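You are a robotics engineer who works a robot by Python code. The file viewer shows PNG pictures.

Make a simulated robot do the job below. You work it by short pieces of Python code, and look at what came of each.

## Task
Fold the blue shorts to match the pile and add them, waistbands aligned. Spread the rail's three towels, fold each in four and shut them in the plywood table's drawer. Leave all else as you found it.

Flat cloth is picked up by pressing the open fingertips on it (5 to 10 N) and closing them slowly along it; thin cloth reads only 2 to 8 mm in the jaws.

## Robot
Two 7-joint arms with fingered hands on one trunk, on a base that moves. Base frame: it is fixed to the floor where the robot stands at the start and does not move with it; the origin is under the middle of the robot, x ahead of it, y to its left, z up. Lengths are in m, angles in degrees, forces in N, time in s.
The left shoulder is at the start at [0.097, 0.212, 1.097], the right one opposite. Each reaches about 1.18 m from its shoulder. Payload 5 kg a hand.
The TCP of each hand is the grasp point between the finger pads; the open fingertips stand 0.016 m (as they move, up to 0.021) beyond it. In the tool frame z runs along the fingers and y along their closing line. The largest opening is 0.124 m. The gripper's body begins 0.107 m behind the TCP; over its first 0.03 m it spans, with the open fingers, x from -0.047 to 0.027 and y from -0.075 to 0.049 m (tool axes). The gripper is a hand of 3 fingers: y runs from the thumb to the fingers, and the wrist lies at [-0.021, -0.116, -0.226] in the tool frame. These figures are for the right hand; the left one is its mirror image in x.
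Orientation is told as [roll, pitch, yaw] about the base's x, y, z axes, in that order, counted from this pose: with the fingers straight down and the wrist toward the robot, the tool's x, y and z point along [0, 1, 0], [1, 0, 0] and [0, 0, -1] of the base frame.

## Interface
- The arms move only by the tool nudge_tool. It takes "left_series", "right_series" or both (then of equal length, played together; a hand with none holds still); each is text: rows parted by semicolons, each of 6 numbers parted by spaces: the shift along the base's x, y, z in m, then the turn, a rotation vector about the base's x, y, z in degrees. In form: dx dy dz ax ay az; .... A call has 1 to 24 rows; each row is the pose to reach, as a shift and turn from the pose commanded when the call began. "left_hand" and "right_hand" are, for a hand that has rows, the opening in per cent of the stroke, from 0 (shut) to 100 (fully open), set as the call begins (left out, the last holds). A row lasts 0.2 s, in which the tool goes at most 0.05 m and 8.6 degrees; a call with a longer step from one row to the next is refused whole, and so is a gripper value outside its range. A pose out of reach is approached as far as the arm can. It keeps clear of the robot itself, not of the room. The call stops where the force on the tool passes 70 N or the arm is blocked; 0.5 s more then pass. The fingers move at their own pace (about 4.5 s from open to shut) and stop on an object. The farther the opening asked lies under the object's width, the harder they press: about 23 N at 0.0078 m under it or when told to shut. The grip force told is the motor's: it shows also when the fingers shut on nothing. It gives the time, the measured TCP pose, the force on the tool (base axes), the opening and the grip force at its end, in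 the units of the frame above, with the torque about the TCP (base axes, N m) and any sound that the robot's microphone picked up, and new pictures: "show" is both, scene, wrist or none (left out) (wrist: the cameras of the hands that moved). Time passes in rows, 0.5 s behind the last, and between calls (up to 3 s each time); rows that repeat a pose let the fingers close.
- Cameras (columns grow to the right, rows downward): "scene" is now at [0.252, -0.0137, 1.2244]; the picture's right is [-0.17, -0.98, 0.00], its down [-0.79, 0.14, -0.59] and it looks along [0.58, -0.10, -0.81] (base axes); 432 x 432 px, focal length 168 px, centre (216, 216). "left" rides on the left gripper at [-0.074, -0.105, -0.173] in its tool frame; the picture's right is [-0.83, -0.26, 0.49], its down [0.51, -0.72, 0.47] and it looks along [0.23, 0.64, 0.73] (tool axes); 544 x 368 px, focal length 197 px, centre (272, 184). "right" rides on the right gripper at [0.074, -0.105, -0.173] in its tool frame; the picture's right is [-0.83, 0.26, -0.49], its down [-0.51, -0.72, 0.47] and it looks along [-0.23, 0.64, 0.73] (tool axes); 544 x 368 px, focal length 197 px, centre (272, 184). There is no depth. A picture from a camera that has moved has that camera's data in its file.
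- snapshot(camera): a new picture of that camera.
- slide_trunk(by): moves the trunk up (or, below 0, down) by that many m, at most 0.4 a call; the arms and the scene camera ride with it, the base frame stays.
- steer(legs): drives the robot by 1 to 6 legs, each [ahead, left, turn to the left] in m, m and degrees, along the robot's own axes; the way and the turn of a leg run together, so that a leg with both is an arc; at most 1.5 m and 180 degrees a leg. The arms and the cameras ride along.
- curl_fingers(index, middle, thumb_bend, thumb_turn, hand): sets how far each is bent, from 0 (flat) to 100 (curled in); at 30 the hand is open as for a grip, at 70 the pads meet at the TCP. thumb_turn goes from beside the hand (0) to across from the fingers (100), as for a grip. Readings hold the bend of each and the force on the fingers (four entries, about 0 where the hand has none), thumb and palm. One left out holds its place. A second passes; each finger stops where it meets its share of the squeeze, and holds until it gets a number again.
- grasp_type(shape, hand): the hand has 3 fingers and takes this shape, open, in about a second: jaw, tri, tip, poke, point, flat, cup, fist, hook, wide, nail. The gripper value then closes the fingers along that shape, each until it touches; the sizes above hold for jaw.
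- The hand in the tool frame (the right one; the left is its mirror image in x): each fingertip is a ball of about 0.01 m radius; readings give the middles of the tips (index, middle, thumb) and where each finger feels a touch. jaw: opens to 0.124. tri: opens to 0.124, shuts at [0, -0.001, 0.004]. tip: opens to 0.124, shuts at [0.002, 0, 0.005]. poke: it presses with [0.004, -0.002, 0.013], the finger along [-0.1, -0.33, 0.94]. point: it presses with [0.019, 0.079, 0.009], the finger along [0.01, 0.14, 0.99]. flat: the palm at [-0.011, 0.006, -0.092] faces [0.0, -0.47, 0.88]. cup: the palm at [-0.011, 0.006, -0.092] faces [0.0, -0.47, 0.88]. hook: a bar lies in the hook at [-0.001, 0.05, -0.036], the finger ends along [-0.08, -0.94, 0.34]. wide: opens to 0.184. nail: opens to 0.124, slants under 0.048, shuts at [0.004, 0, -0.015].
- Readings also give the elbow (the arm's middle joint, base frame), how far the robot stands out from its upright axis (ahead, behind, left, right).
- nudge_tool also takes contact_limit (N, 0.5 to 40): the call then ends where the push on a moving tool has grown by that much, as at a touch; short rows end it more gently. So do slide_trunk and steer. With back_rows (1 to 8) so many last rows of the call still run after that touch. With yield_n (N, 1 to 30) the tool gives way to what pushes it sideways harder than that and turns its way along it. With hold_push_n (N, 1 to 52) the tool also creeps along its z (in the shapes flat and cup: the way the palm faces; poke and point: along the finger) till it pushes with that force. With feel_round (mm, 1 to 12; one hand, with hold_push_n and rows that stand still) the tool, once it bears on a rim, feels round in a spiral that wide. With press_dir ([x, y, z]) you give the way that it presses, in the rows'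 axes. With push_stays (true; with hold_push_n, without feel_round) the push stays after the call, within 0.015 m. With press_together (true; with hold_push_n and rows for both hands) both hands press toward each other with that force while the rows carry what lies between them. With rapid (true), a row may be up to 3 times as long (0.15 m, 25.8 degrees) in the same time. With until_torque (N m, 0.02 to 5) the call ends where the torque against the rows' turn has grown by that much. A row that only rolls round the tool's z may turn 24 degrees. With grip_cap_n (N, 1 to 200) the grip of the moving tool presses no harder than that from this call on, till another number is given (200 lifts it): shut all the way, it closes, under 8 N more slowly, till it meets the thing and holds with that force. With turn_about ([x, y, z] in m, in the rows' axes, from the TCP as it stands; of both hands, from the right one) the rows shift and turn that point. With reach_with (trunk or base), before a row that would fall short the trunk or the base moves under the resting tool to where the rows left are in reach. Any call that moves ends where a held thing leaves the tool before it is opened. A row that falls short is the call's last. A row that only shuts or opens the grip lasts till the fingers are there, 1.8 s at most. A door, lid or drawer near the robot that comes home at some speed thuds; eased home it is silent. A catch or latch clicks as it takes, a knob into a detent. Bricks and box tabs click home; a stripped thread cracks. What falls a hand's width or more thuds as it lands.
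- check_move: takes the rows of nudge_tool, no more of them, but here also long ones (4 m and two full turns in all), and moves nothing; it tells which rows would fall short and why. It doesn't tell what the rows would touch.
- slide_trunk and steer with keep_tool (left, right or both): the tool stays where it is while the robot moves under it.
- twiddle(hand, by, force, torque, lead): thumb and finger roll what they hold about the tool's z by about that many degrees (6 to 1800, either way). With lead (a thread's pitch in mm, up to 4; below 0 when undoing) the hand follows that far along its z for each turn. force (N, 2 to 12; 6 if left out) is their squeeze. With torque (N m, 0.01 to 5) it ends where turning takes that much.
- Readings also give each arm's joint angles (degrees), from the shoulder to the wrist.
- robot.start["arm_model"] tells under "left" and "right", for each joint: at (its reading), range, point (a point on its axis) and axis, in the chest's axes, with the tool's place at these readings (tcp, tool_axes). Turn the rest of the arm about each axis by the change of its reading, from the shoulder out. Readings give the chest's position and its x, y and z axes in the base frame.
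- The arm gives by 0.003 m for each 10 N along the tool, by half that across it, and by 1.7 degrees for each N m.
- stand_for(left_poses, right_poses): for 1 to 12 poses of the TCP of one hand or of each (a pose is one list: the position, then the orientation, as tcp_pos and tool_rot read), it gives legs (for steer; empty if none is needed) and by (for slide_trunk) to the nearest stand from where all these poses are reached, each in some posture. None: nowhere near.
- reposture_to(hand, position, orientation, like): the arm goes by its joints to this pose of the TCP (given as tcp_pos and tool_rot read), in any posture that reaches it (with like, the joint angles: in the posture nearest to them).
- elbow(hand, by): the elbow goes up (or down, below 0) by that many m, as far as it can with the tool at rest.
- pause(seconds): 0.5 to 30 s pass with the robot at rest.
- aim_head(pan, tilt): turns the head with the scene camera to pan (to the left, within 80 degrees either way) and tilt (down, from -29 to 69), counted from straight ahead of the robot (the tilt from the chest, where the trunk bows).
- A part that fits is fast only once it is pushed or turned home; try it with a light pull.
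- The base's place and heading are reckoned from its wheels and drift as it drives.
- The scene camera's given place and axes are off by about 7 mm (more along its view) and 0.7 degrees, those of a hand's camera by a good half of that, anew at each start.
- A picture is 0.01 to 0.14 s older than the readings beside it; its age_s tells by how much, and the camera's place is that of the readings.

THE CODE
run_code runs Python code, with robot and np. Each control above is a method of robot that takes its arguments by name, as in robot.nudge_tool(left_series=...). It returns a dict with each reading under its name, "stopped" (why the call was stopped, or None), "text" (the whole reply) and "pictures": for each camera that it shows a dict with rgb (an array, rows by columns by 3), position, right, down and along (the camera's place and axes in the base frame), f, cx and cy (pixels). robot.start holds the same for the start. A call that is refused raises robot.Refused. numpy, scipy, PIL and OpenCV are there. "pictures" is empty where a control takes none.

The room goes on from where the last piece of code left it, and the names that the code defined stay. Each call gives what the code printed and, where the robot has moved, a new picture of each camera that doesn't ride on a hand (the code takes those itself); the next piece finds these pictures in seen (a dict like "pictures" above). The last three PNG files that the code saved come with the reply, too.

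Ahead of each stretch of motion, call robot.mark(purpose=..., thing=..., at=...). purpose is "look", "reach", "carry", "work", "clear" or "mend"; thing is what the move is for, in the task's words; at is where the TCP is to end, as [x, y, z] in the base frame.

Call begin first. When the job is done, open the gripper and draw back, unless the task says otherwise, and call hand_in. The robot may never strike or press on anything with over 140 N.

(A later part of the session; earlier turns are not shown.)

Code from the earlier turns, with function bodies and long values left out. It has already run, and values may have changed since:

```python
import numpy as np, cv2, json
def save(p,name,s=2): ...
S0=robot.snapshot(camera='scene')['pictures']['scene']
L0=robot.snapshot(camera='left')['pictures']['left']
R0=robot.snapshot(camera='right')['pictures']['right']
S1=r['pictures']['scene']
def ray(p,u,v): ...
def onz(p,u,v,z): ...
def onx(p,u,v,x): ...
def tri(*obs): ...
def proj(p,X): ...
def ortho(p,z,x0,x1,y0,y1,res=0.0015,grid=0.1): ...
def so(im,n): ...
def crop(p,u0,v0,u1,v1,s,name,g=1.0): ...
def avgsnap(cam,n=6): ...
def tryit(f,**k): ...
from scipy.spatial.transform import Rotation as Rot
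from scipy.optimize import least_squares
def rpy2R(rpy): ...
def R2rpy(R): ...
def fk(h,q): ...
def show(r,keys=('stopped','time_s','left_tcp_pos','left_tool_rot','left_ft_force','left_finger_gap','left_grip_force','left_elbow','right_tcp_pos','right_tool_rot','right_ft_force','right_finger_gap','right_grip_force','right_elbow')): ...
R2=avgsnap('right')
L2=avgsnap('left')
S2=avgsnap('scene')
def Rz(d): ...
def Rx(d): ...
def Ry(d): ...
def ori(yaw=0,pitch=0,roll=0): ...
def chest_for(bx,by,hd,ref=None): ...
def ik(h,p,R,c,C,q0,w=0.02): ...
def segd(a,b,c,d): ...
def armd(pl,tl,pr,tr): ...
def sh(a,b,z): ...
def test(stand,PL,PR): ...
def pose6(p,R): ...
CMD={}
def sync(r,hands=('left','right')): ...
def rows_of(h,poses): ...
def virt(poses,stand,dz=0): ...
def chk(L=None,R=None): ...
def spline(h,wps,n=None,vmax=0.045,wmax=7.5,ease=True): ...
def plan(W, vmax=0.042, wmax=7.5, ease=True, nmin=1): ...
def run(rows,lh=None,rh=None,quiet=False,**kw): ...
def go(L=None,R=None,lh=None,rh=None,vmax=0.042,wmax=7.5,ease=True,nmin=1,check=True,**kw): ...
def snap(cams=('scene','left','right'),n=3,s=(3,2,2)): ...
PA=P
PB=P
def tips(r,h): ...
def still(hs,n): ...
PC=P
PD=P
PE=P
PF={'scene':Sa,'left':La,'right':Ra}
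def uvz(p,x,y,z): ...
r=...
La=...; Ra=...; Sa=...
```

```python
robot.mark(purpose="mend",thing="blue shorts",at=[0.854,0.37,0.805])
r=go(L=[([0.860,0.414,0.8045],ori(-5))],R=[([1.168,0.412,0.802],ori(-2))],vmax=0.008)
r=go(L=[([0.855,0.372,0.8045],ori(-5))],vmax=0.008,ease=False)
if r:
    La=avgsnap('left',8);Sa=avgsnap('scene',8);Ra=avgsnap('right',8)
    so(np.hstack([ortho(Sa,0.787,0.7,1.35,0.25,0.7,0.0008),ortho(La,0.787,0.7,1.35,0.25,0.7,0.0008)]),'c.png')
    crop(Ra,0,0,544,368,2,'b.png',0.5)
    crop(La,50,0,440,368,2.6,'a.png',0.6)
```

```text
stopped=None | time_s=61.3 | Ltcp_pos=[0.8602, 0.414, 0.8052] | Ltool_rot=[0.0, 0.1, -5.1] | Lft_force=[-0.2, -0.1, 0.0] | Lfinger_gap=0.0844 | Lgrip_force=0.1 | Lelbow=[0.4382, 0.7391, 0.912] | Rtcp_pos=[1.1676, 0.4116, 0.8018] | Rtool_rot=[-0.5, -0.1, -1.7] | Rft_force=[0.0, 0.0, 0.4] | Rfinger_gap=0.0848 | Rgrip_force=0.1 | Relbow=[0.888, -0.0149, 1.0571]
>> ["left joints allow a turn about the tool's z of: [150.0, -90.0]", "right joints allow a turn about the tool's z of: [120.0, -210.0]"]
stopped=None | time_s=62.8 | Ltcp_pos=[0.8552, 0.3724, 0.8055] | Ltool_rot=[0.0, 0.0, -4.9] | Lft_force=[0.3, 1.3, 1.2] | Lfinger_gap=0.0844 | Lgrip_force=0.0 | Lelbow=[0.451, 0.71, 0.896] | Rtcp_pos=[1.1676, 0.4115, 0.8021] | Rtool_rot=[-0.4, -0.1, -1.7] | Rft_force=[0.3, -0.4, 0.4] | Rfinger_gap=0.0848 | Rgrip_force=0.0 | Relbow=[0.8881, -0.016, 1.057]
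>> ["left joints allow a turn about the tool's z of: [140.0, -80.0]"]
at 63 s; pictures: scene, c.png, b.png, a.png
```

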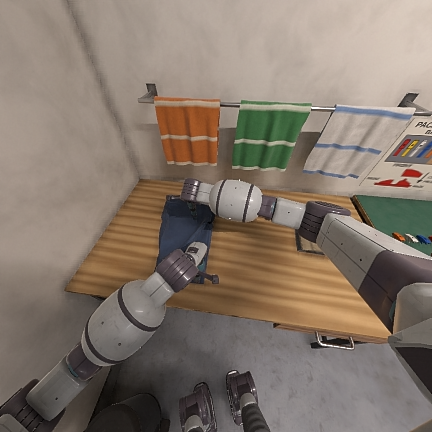

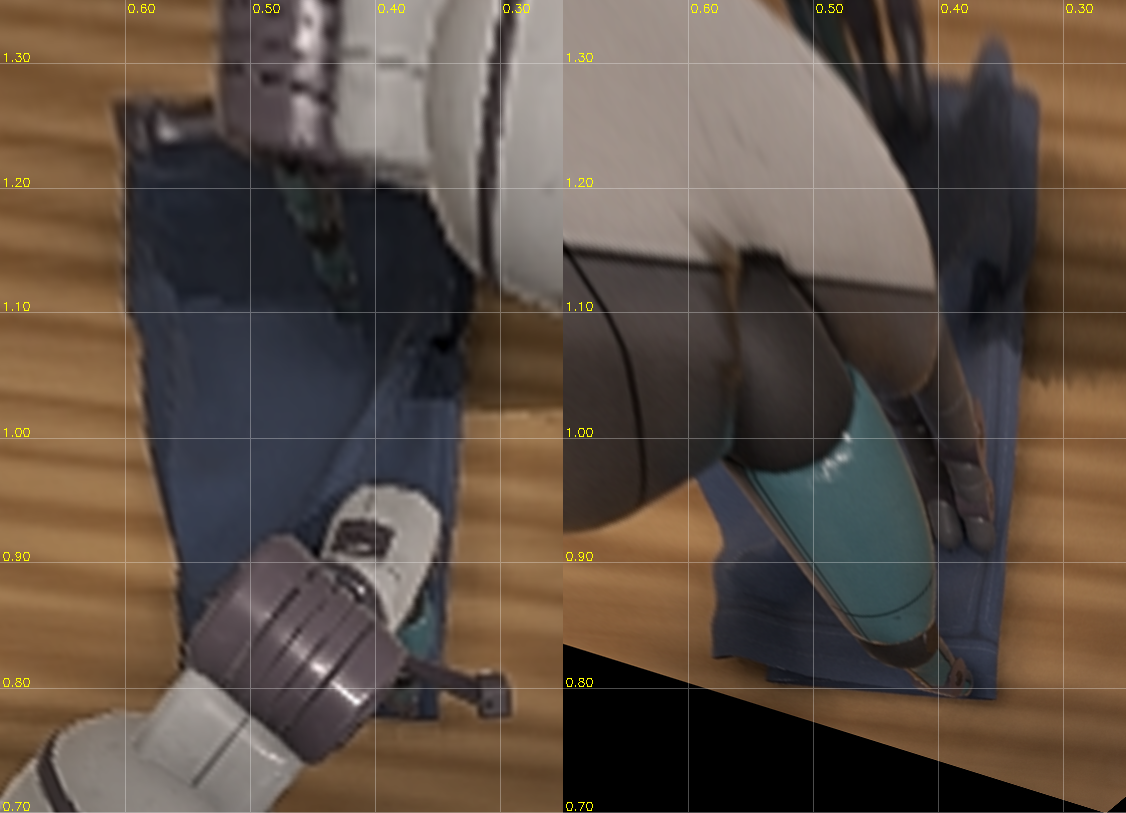

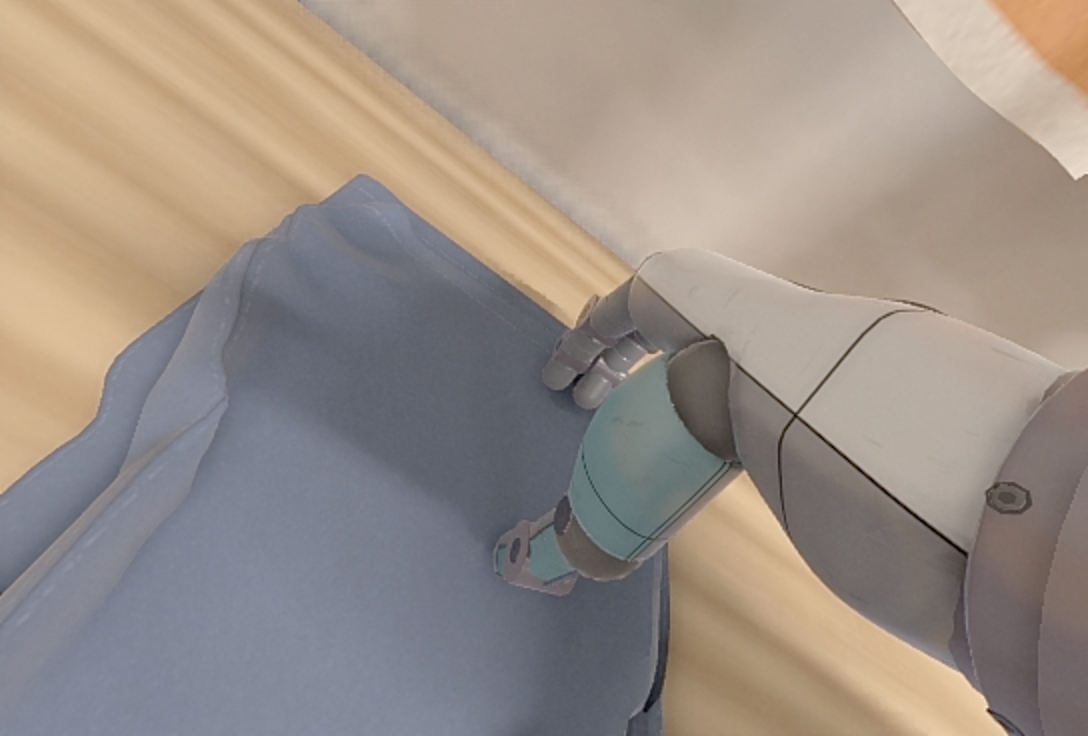

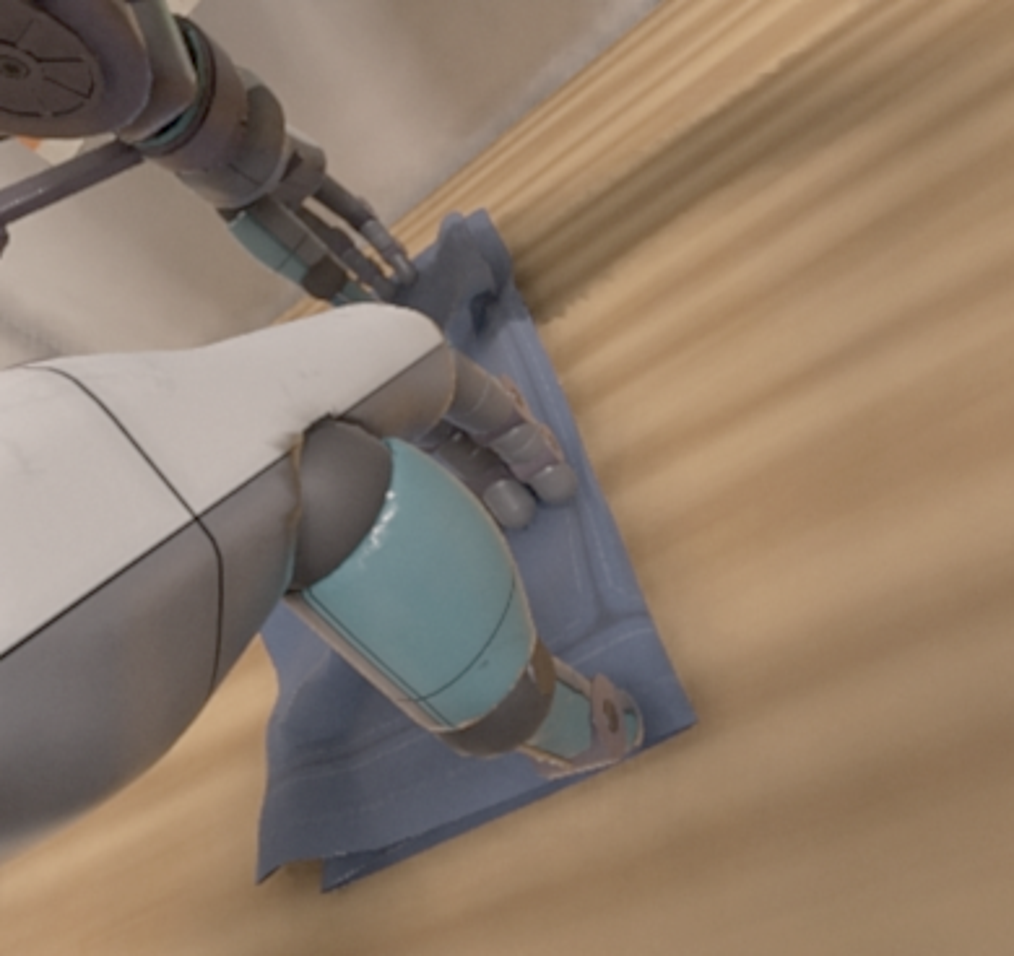

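```python
PG={'scene':Sa,'left':La,'right':Ra}
def o(p,u,v,c): return (p,c,u/(3 if c=='scene' else 2),v/(3 if c=='scene' else 2))
S='scene';Lc='left';Rc='right'
OBS={
'tFR':[o(S0,895,588,S),o(R0,343,432,Rc),o(S2,1130,950,S)],
'tBR':[o(S0,772,339,S),o(R0,600,145,Rc),o(S1,995,778,S),o(S2,891,570,S),o(R2,590,209,Rc),o(PD[S],1052,590,S)],
'tFL':[o(L0,38,728,Lc),o(S1,142,880,S),o(PC[S],195,868,S)],
'tBL':[o(S1,452,712,S),o(S2,247,581,S),o(PC[S],420,538,S),o(PF[Rc],417,145,Rc)],
'oBR':[o(S0,298,223,S),o(L0,277,22,Lc),o(S1,607,657,S),o(S2,469,508,S),o(L2,228,58,Lc),o(PA[Lc],191,130,Lc),o(PC[Lc],147,98,Lc),o(PC[S],651,497,S),o(PD[Rc],570,311,Rc)],
'oBL':[o(S0,131,238,S),o(L0,168,158,Lc),o(S1,507,655,S),o(S2,311,519,S),o(PA[Lc],80,268,Lc),o(PC[S],503,493,S),o(PD[Lc],178,169,Lc)],
'gBR':[o(S0,518,220,S),o(S1,762,669,S),o(S2,678,505,S),o(PA[Rc],835,169,Rc),o(PB[Rc],840,162,Rc),o(PC[S],856,513,S)],
'gBL':[o(S0,354,232,S),o(S1,640,667,S),o(S2,521,515,S),o(PA[Lc],247,95,Lc),o(PC[Lc],207,57,Lc),o(PC[S],696,506,S)],
'wBL':[o(S0,574,222,S),o(S1,803,676,S),o(S2,729,503,S),o(PA[Rc],954,287,Rc),o(PC[S],909,515,S)],
'wBR':[o(S0,732,224,S),o(S1,947,690,S),o(S2,881,505,S),o(PC[S],1073,534,S)],
'pFR':[o(S0,777,437,S),o(R0,459,178,Rc),o(S1,1018,898,S),o(S2,944,723,S),o(R2,430,395,Rc),o(PE[S],1105,769,S)],
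'pBR':[o(S0,751,357,S),o(R0,551,124,Rc),o(S2,882,604,S),o(R2,537,223,Rc),o(PE[S],1044,632,S)],
'pWF':[o(S2,744,637,S),o(R2,257,87,Rc),o(PA[Rc],666,606,Rc),o(PA[Lc],641,69,Lc),o(PC[Lc],640,28,Lc),o(PD[Lc],780,135,Lc),o(PE[S],889,653,S)],
'pWN':[o(S2,754,729,S),o(R2,8,178,Rc),o(PA[Lc],742,140,Lc),o(PC[Lc],755,88,Lc),o(PD[Lc],901,208,Lc),o(PE[S],903,746,S)],
'hemRo':[o(S0,556,370,S),o(L0,617,25,Lc),o(S2,686,611,S),o(L2,825,37,Lc),o(R2,241,30,Rc),o(PA[Rc],579,428,Rc)],
'hemRi':[o(S0,399,378,S),o(L0,450,157,Lc),o(S2,534,617,S),o(L2,528,262,Lc),o(PA[Rc],243,204,Rc)],
'hdR':[o(S0,731,660,S),o(R0,58,354,Rc),o(S1,981,1250,S),o(S2,934,1016,S),o(PC[S],1058,1045,S)],
'hdL':[o(S0,641,664,S),o(S1,832,1196,S),o(S2,836,1020,S),o(PC[S],958,1034,S)],
'railL':[o(S1,476,535,S),o(S2,155,314,S),o(PC[S],416,302,S)],
'railR':[o(S1,1025,538,S),o(S2,1010,308,S)],
}
def cal(p,x):
    q=dict(p); B=np.array([p['right'],p['down'],p['along']],float).T
    U,_,Vt=np.linalg.svd(B); B=U@Vt
    q['position']=np.array(p['position'])+B@x[:3]; B2=B@Rot.from_rotvec(x[3:6]).as_matrix()
    q['right'],q['down'],q['along']=B2.T; return q
names=list(OBS); X0=np.array([tri(*[(p,u,v) for p,c,u,v in OBS[n]])[0] for n in names])
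CI={S:0,Lc:1,Rc:2}
tipcam={Rc:(np.array([0.074,-0.105,-0.173]),[(552,390),(585,408)],np.array([[550,389],[582,408]])),Lc:(None,[(531,386),(499,405)],np.array([[538,391],[506,408]]))}
def res(z):
    M=z[:18].reshape(3,6); X=z[18:].reshape(-1,3); out=[]
    for i,n in enumerate(names):
        for p,c,u,v in OBS[n]: out+=list((proj(cal(p,M[CI[c]]),X[i])-[u,v])/0.8)
        if n[0]=='t': out.append((X[i,2]-0.781)/0.002)
        if n[:3]=='hem': out.append((X[i,2]-0.785)/0.003)
    for c in (Lc,Rc):
        p=PB[c]
        for k in range(2):
            oo,d=ray(p,*(tipcam[c][2][k]/2)); T=oo+d*0.24
            out+=list((proj(cal(p,M[CI[c]]),T)-np.array(tipcam[c][1][k])/2)/0.6)
    out+=list(M[0,:3]/0.006)+list(M[0,3:]/0.01)+list(M[1:,:3].ravel()/0.003)+list(M[1:,3:].ravel()/0.006)
    return np.array(out)
sol=least_squares(res,np.r_[np.zeros(18),X0.ravel()],loss='soft_l1')
MC=sol.x[:18].reshape(3,6); PT=dict(zip(names,sol.x[18:].reshape(-1,3)))
print(MC[:,:3]*1000,np.degrees(MC[:,3:])); print('rms',np.sqrt(np.mean(res(np.r_[np.zeros(18),X0.ravel()])**2)),np.sqrt(np.mean(sol.fun**2)))
for n in names: print(n,PT[n])
def C_(p,c): return cal(p,MC[CI[c]])
_avg=avgsnap
def avgsnap(cam,n=6):
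    ps=[robot.snapshot(camera=cam)['pictures'][cam] for i in range(n)]
    p=dict(ps[-1]); p['rgb']=np.mean([q['rgb'].astype(float) for q in ps],0).round().astype(np.uint8); return C_(p,cam)
so(np.hstack([ortho(C_(PG[c],c),0.787,0.7,1.35,0.25,0.7,0.001) for c in (S,Lc,Rc)]),'c.png')
so(np.hstack([ortho(C_(p,c),0.80,0.85,1.3,-0.45,0.0,0.001) for p,c in ((S2,S),(R2,Rc),(PD[Lc],Lc))]),'b.png')
```

```text
[[-1.6773 -4.7376  8.5504]
 [ 2.9258  3.0348  4.4063]
 [-0.3222 -2.3783 -3.5145]] [[ 0.4927  0.5132  0.521 ]
 [ 0.0303  0.3572  0.627 ]
 [-0.3531 -0.3557  0.3107]]
rms 3.0333663221581326 0.8224811241806895
tFR [ 0.6205 -0.3848  0.7809]
tBR [ 1.3033 -0.4627  0.7828]
tFL [0.7565 0.8795 0.7814]
tBL [1.4465 0.804  0.7823]
oBR [1.2678 0.3114 1.0031]
oBL [1.296  0.552  0.9903]
gBR [ 1.2328 -0.0055  1.0022]
gBL [1.2609 0.2381 0.991 ]
wBL [ 1.2303 -0.085   0.9995]
wBR [ 1.2011 -0.3229  0.9933]
pFR [ 0.9095 -0.3325  0.811 ]
pBR [ 1.1729 -0.3753  0.8093]
pWF [ 1.1274 -0.0986  0.8067]
pWN [ 0.9401 -0.0677  0.8055]
hemRo [ 1.2316 -0.0278  0.7882]
hemRi [1.2582 0.2511 0.7848]
hdR [ 0.6093 -0.1873  0.7006]
hdL [ 0.6172 -0.0714  0.7081]
railL [1.2998 0.6067 1.2561]
railR [ 1.1999 -0.4002  1.2527]
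at 63 s; pictures: c.png, b.png
```

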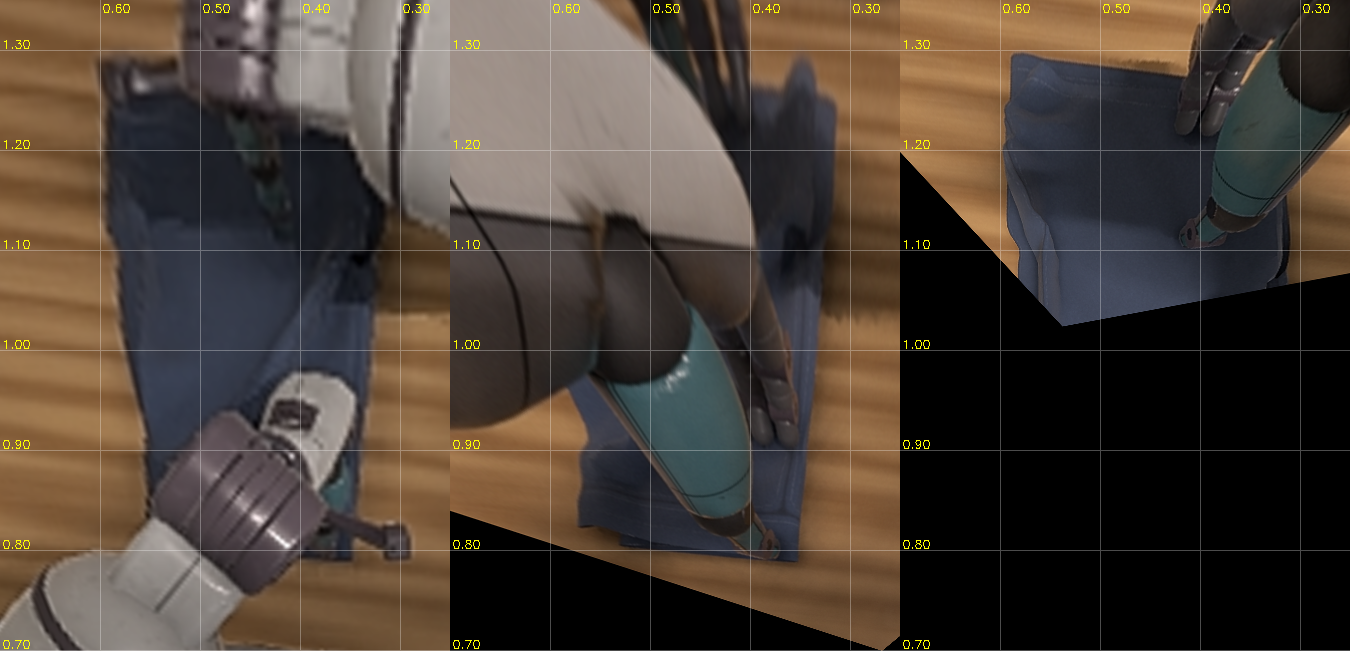

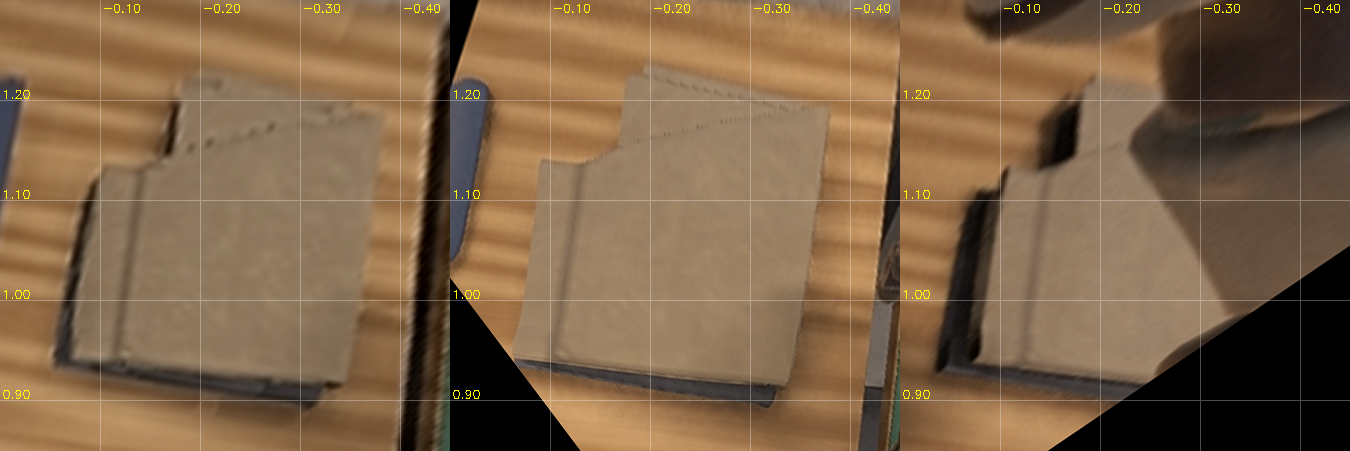

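```python
def views(x0,x1,y0,y1,z=0.787,res=0.001,g=0.6,cams=('scene','left','right')):
    V={c:avgsnap(c,6) for c in ('scene','left','right')}
    G=lambda a:(255*(a/255.)**g).astype(np.uint8)
    so(G(np.hstack([ortho(V[c],z,x0,x1,y0,y1,res) for c in cams])),'o.png')
    so(cv2.resize(G(np.hstack([V['left']['rgb'],V['right']['rgb']])),None,fx=1.6,fy=1.6,interpolation=cv2.INTER_CUBIC),'h.png')
    return V
robot.mark(purpose="reach",thing="blue shorts",at=[1.062,0.374,0.803])
OL=ori(-11,0,-7); OR=ori(0,0,7)
r=go(L=[([0.86,0.39,0.835],ori(-6)),([0.95,0.52,0.845],ori(-9,0,-5)),([1.07,0.543,0.835],OL),([1.076,0.543,0.812],OL)],
     R=[([1.165,0.408,0.828],ori(-2)),([1.11,0.385,0.838],ori(-1,0,4)),([1.064,0.374,0.83],OR),([1.062,0.374,0.812],OR)],lh=65,rh=65,vmax=0.035)
if r: V=views(0.75,1.35,0.25,0.7)
```

```text
!! stopped in row 3 (left hand): the held thing left the tool; the commanded pose is now the measured one []
stopped=stopped in row 3 (left hand): the held thing left the tool; the commanded pose is now the measured one | time_s=63.9 | Ltcp_pos=[0.8729, 0.421, 0.8398] | Ltool_rot=[-1.4, 0.2, -6.9] | Lft_force=[0.5, -0.3, 0.5] | Lfinger_gap=0.0796 | Lgrip_force=0.0 | Lelbow=[0.457, 0.7499, 0.923] | Rtcp_pos=[1.1556, 0.4024, 0.832] | Rtool_rot=[0.6, -0.2, -1.6] | Rft_force=[0.7, -0.3, -0.3] | Rfinger_gap=0.08 | Rgrip_force=0.1 | Relbow=[0.8871, -0.0338, 1.063]
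>> ["left joints allow a turn about the tool's z of: [140.0, -80.0]", "right joints allow a turn about the tool's z of: [110.0, -220.0]", 'stopped in row 3 (left hand): the held thing left the tool; the commanded pose is now the measured one']
at 64 s; pictures: scene, o.png, h.png
```

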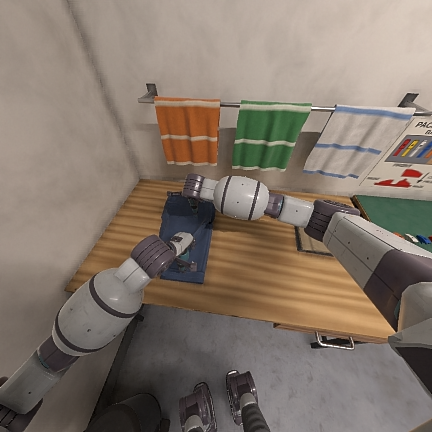

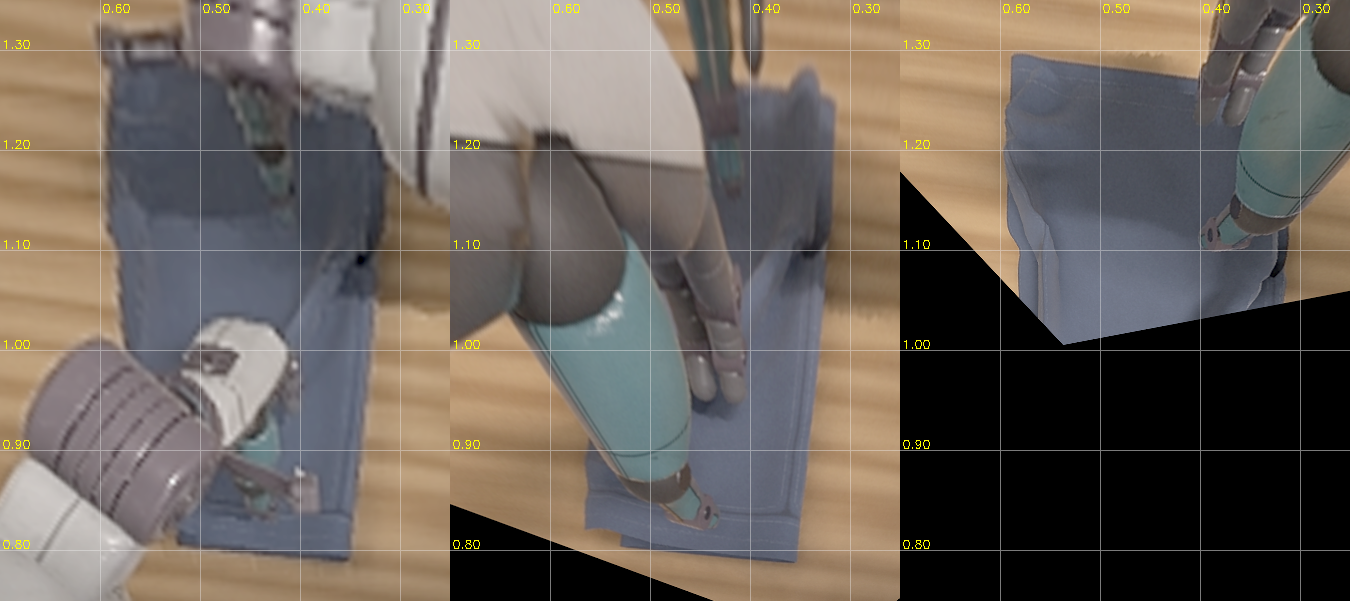

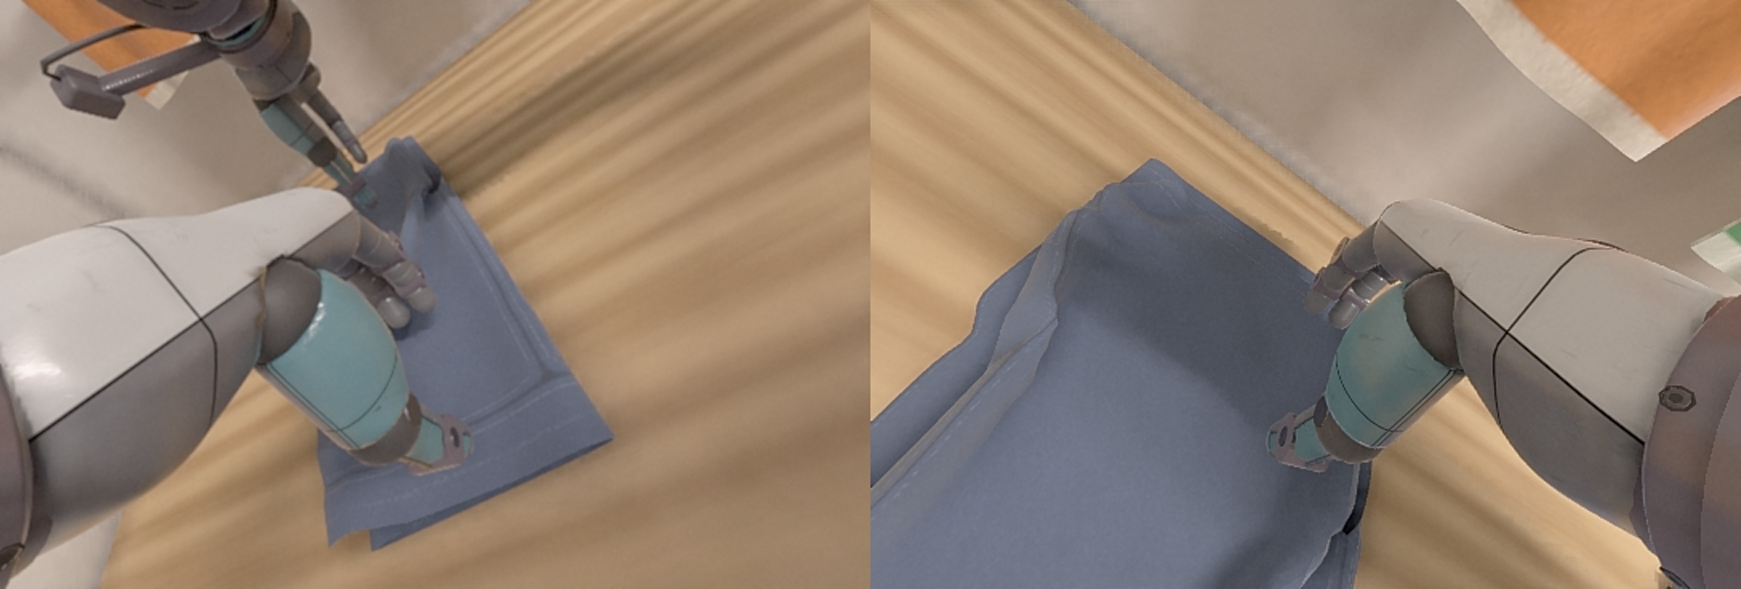

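```python
r=go(L=[([0.95,0.52,0.845],ori(-9,0,-5)),([1.07,0.543,0.835],OL),([1.076,0.543,0.812],OL)],
     R=[([1.11,0.385,0.838],ori(-1,0,4)),([1.064,0.374,0.83],OR),([1.062,0.374,0.812],OR)],vmax=0.035)
if r: V=views(0.75,1.35,0.25,0.7)
```

```text
stopped=None | time_s=66.4 | Ltcp_pos=[1.0766, 0.5433, 0.812] | Ltool_rot=[-7.0, 0.1, -10.9] | Lft_force=[0.4, -0.1, 0.3] | Lfinger_gap=0.08 | Lgrip_force=0.1 | Lelbow=[0.5591, 0.757, 0.9691] | Rtcp_pos=[1.0623, 0.3735, 0.8123] | Rtool_rot=[6.9, 0.1, -0.3] | Rft_force=[0.2, -0.3, 0.1] | Rfinger_gap=0.0804 | Rgrip_force=0.1 | Relbow=[0.8451, -0.106, 1.0408]
>> ["left joints allow a turn about the tool's z of: [180.0, -80.0]", "right joints allow a turn about the tool's z of: [90.0, -240.0]"]
at 66 s; pictures: scene, o.png, h.png
```

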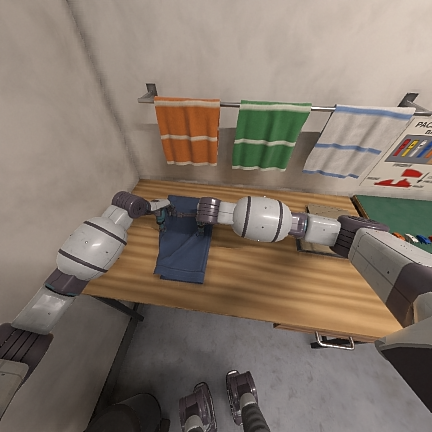

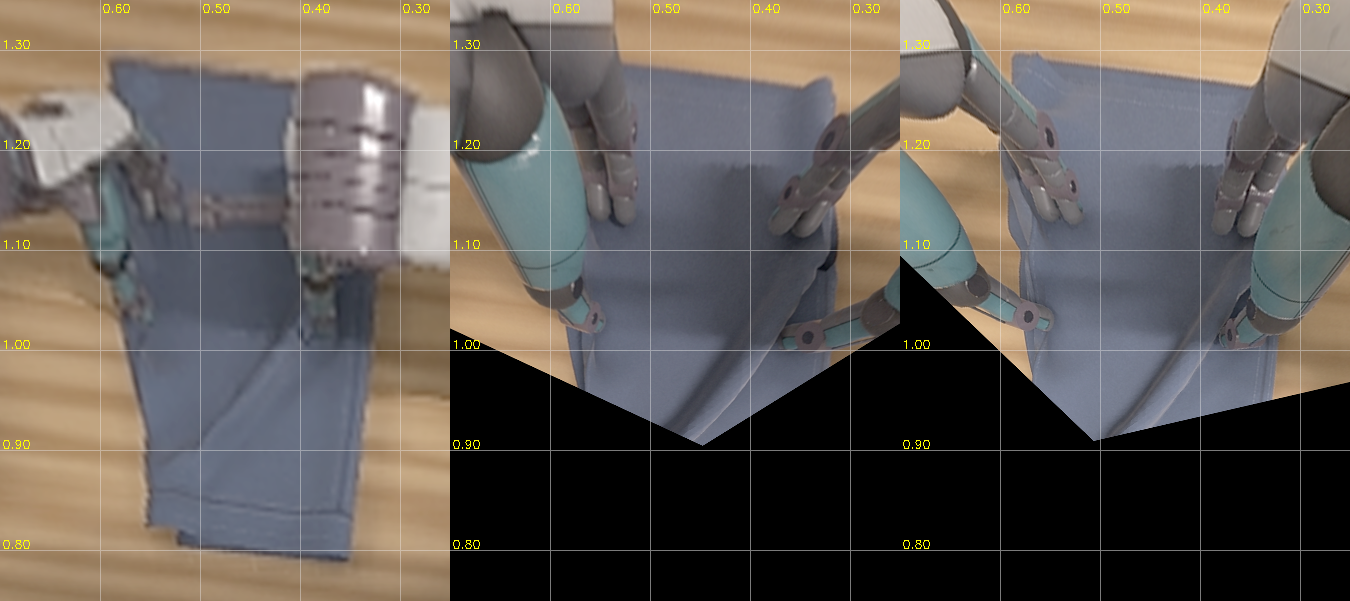

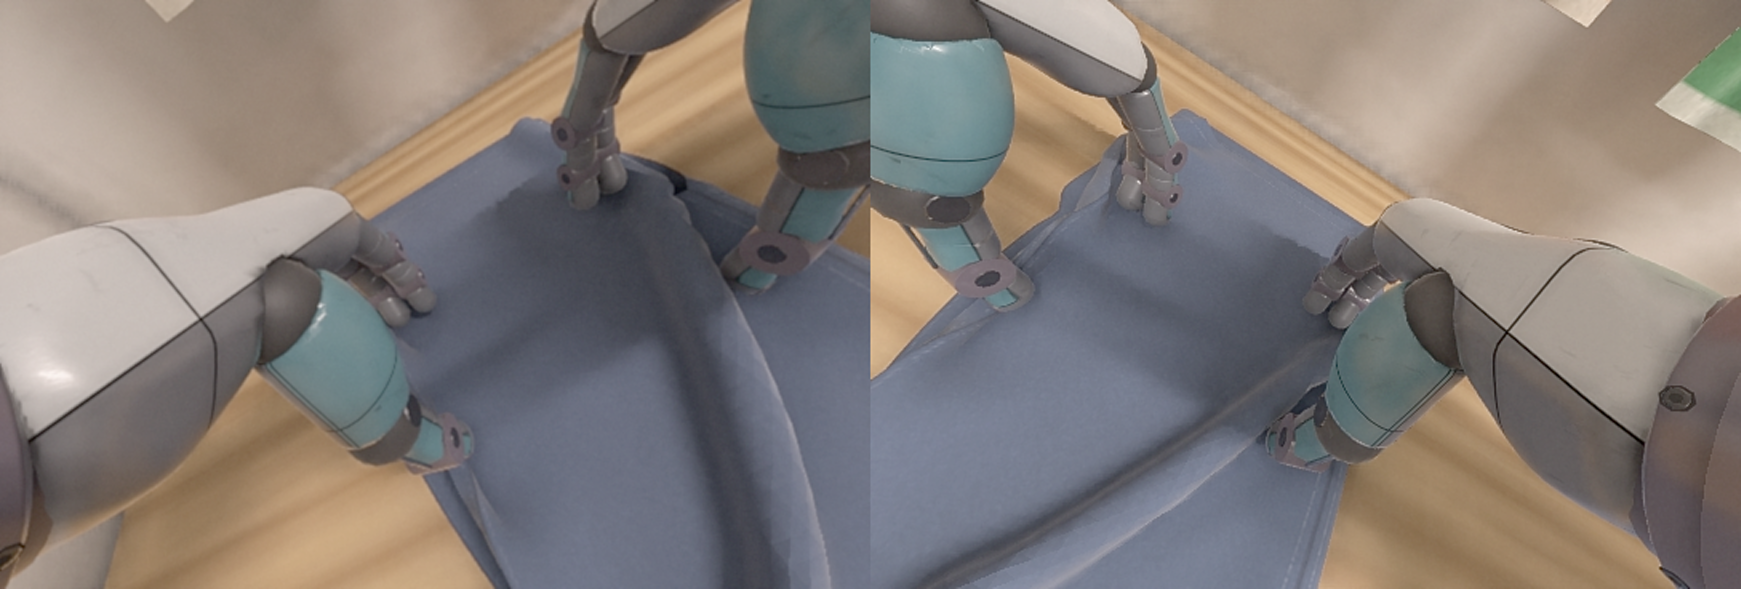

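```python
robot.mark(purpose="work",thing="blue shorts",at=[1.060,0.356,0.801])
r=go(L=[([1.076,0.545,0.803],OL)],R=[([1.062,0.374,0.803],OR)],vmax=0.005)
rows=plan({'left':[([1.078,0.572,0.803],ori(-8,0,-3))],'right':[([1.058,0.356,0.803],ori(-3,0,3))]},vmax=0.004,ease=False)
rows={h:[CMD[h]]*3+rows[h] for h in rows}
r=run(rows,hold_push_n=3)
V=views(0.75,1.35,0.25,0.7)
```

```text
stopped=None | time_s=67.3 | Ltcp_pos=[1.0765, 0.5443, 0.8051] | Ltool_rot=[-7.0, -0.1, -10.9] | Lft_force=[0.7, -1.3, 4.0] | Lfinger_gap=0.08 | Lgrip_force=0.1 | Lelbow=[0.557, 0.7562, 0.9668] | Rtcp_pos=[1.0616, 0.3734, 0.8033] | Rtool_rot=[6.9, 0.1, -0.3] | Rft_force=[0.1, -0.2, 0.2] | Rfinger_gap=0.0804 | Rgrip_force=0.1 | Relbow=[0.8429, -0.1048, 1.0378]
>> ["left joints allow a turn about the tool's z of: [180.0, -80.0]", "right joints allow a turn about the tool's z of: [90.0, -70.0]"]
stopped=None | time_s=69.9 | Ltcp_pos=[1.0784, 0.5703, 0.8041] | Ltool_rot=[-3.1, -0.5, -8.3] | Lft_force=[0.0, -3.2, 2.3] | Lfinger_gap=0.0808 | Lgrip_force=0.1 | Lelbow=[0.5508, 0.762, 0.9691] | Rtcp_pos=[1.0583, 0.3567, 0.7994] | Rtool_rot=[3.2, 0.0, -2.9] | Rft_force=[0.2, 1.7, 2.8] | Rfinger_gap=0.0804 | Rgrip_force=0.0 | Relbow=[0.843, -0.103, 1.0358]
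>> ["left joints allow a turn about the tool's z of: [180.0, -80.0]", "right joints allow a turn about the tool's z of: [90.0, -250.0]"]
at 70 s; pictures: scene, o.png, h.png
```

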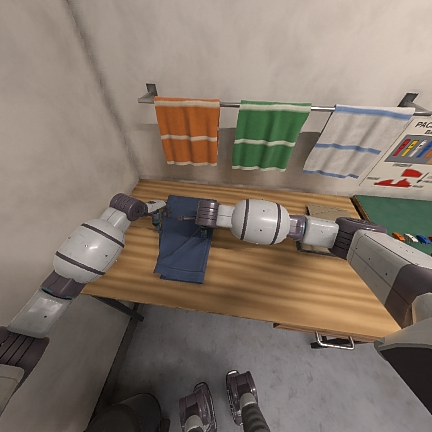

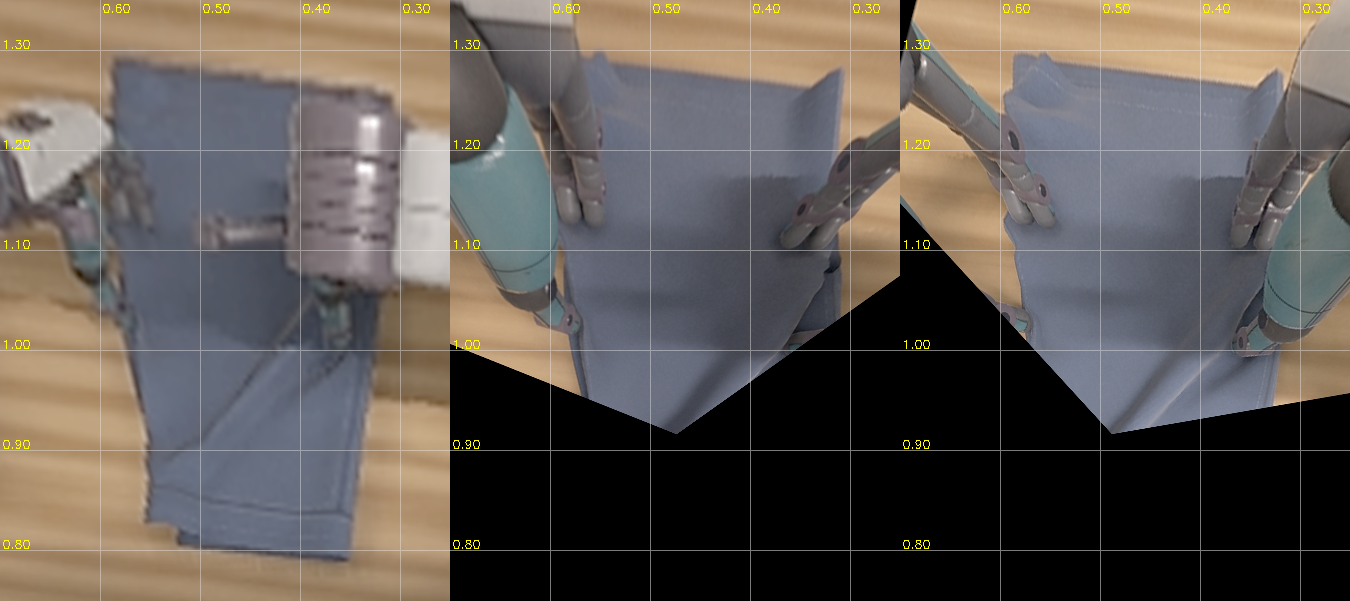

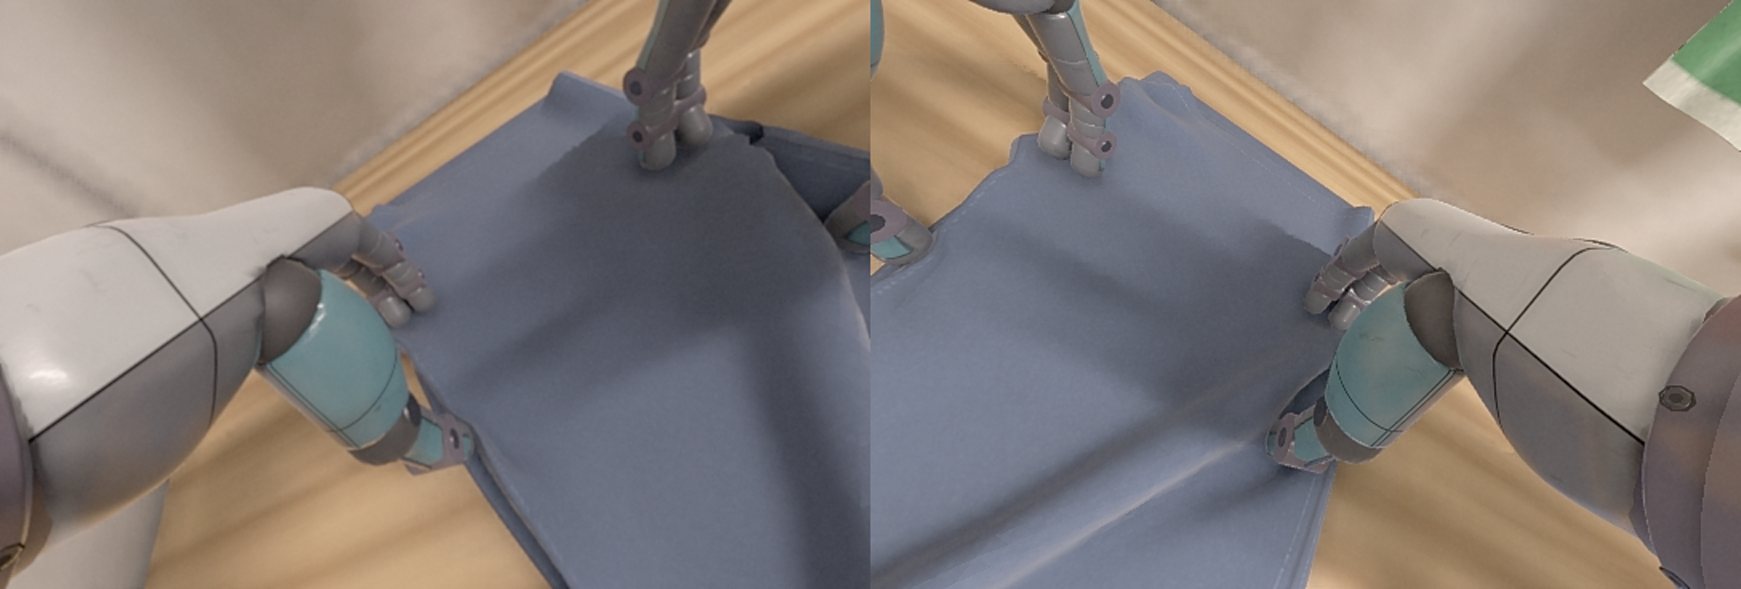

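```python
robot.mark(purpose="reach",thing="blue shorts",at=[1.078,0.551,0.802])
r=go(L=[([1.078,0.569,0.813],ori(-8,0,-3)),([1.078,0.553,0.813],ori(-9,0,-3)),([1.078,0.551,0.805],ori(-9,0,-3))],vmax=0.008)
if r['stopped']:
    r=go(L=[([1.078,0.553,0.813],ori(-9,0,-3)),([1.078,0.551,0.805],ori(-9,0,-3))],vmax=0.008)
robot.mark(purpose="work",thing="blue shorts",at=[1.078,0.551,0.801])
r=run(still(('left','right'),4),hold_push_n=9)
r=run(still(('left','right'),8),lh=0,rh=0,hold_push_n=9)
print(r['left_fingertips'],r['right_fingertips'])
V=views(0.75,1.35,0.25,0.7)
```

```text
stopped=None | time_s=71.7 | Ltcp_pos=[1.0777, 0.5527, 0.8055] | Ltool_rot=[-3.0, 0.5, -8.4] | Lft_force=[0.4, 0.2, 2.1] | Lfinger_gap=0.0804 | Lgrip_force=0.1 | Lelbow=[0.5591, 0.7541, 0.9669] | Rtcp_pos=[1.058, 0.3564, 0.7993] | Rtool_rot=[3.0, -0.2, -3.1] | Rft_force=[-0.2, 0.6, 2.8] | Rfinger_gap=0.0812 | Rgrip_force=0.1 | Relbow=[0.8429, -0.102, 1.036]
>> ["left joints allow a turn about the tool's z of: [180.0, -70.0]"]
stopped=None | time_s=73.1 | Ltcp_pos=[1.0774, 0.5524, 0.8039] | Ltool_rot=[-2.8, -0.1, -8.5] | Lft_force=[0.2, 0.3, 9.5] | Lfinger_gap=0.0804 | Lgrip_force=0.0 | Lelbow=[0.557, 0.7541, 0.965] | Rtcp_pos=[1.0577, 0.3565, 0.7979] | Rtool_rot=[3.0, -0.5, -3.0] | Rft_force=[0.4, 0.8, 8.4] | Rfinger_gap=0.0808 | Rgrip_force=0.0 | Relbow=[0.8421, -0.1019, 1.0351]
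>> ["left joints allow a turn about the tool's z of: [180.0, -70.0]", "right joints allow a turn about the tool's z of: [90.0, -250.0]"]
stopped=None | time_s=78.8 | Ltcp_pos=[1.0768, 0.5508, 0.8038] | Ltool_rot=[-3.0, 0.4, -8.5] | Lft_force=[-1.4, -2.6, 9.4] | Lfinger_gap=0.0032 | Lgrip_force=22.6 | Lelbow=[0.5592, 0.7531, 0.9661] | Rtcp_pos=[1.0579, 0.3581, 0.7988] | Rtool_rot=[3.4, -0.1, -3.1] | Rft_force=[1.4, 2.2, 9.9] | Rfinger_gap=0.0012 | Rgrip_force=23.1 | Relbow=[0.8422, -0.102, 1.034]
>> ["left joints allow a turn about the tool's z of: [180.0, -70.0]", "right joints allow a turn about the tool's z of: [90.0, -250.0]"]
[[-0.0125, 0.003, 0.0054], [0.0147, 0.0078, 0.0035], [-0.0004, -0.0213, 0.0047]] [[0.0081, 0.004, 0.006], [-0.0146, 0.0066, 0.0039], [-0.0009, -0.0195, 0.0031]]
at 79 s; pictures: scene, o.png, h.png
```

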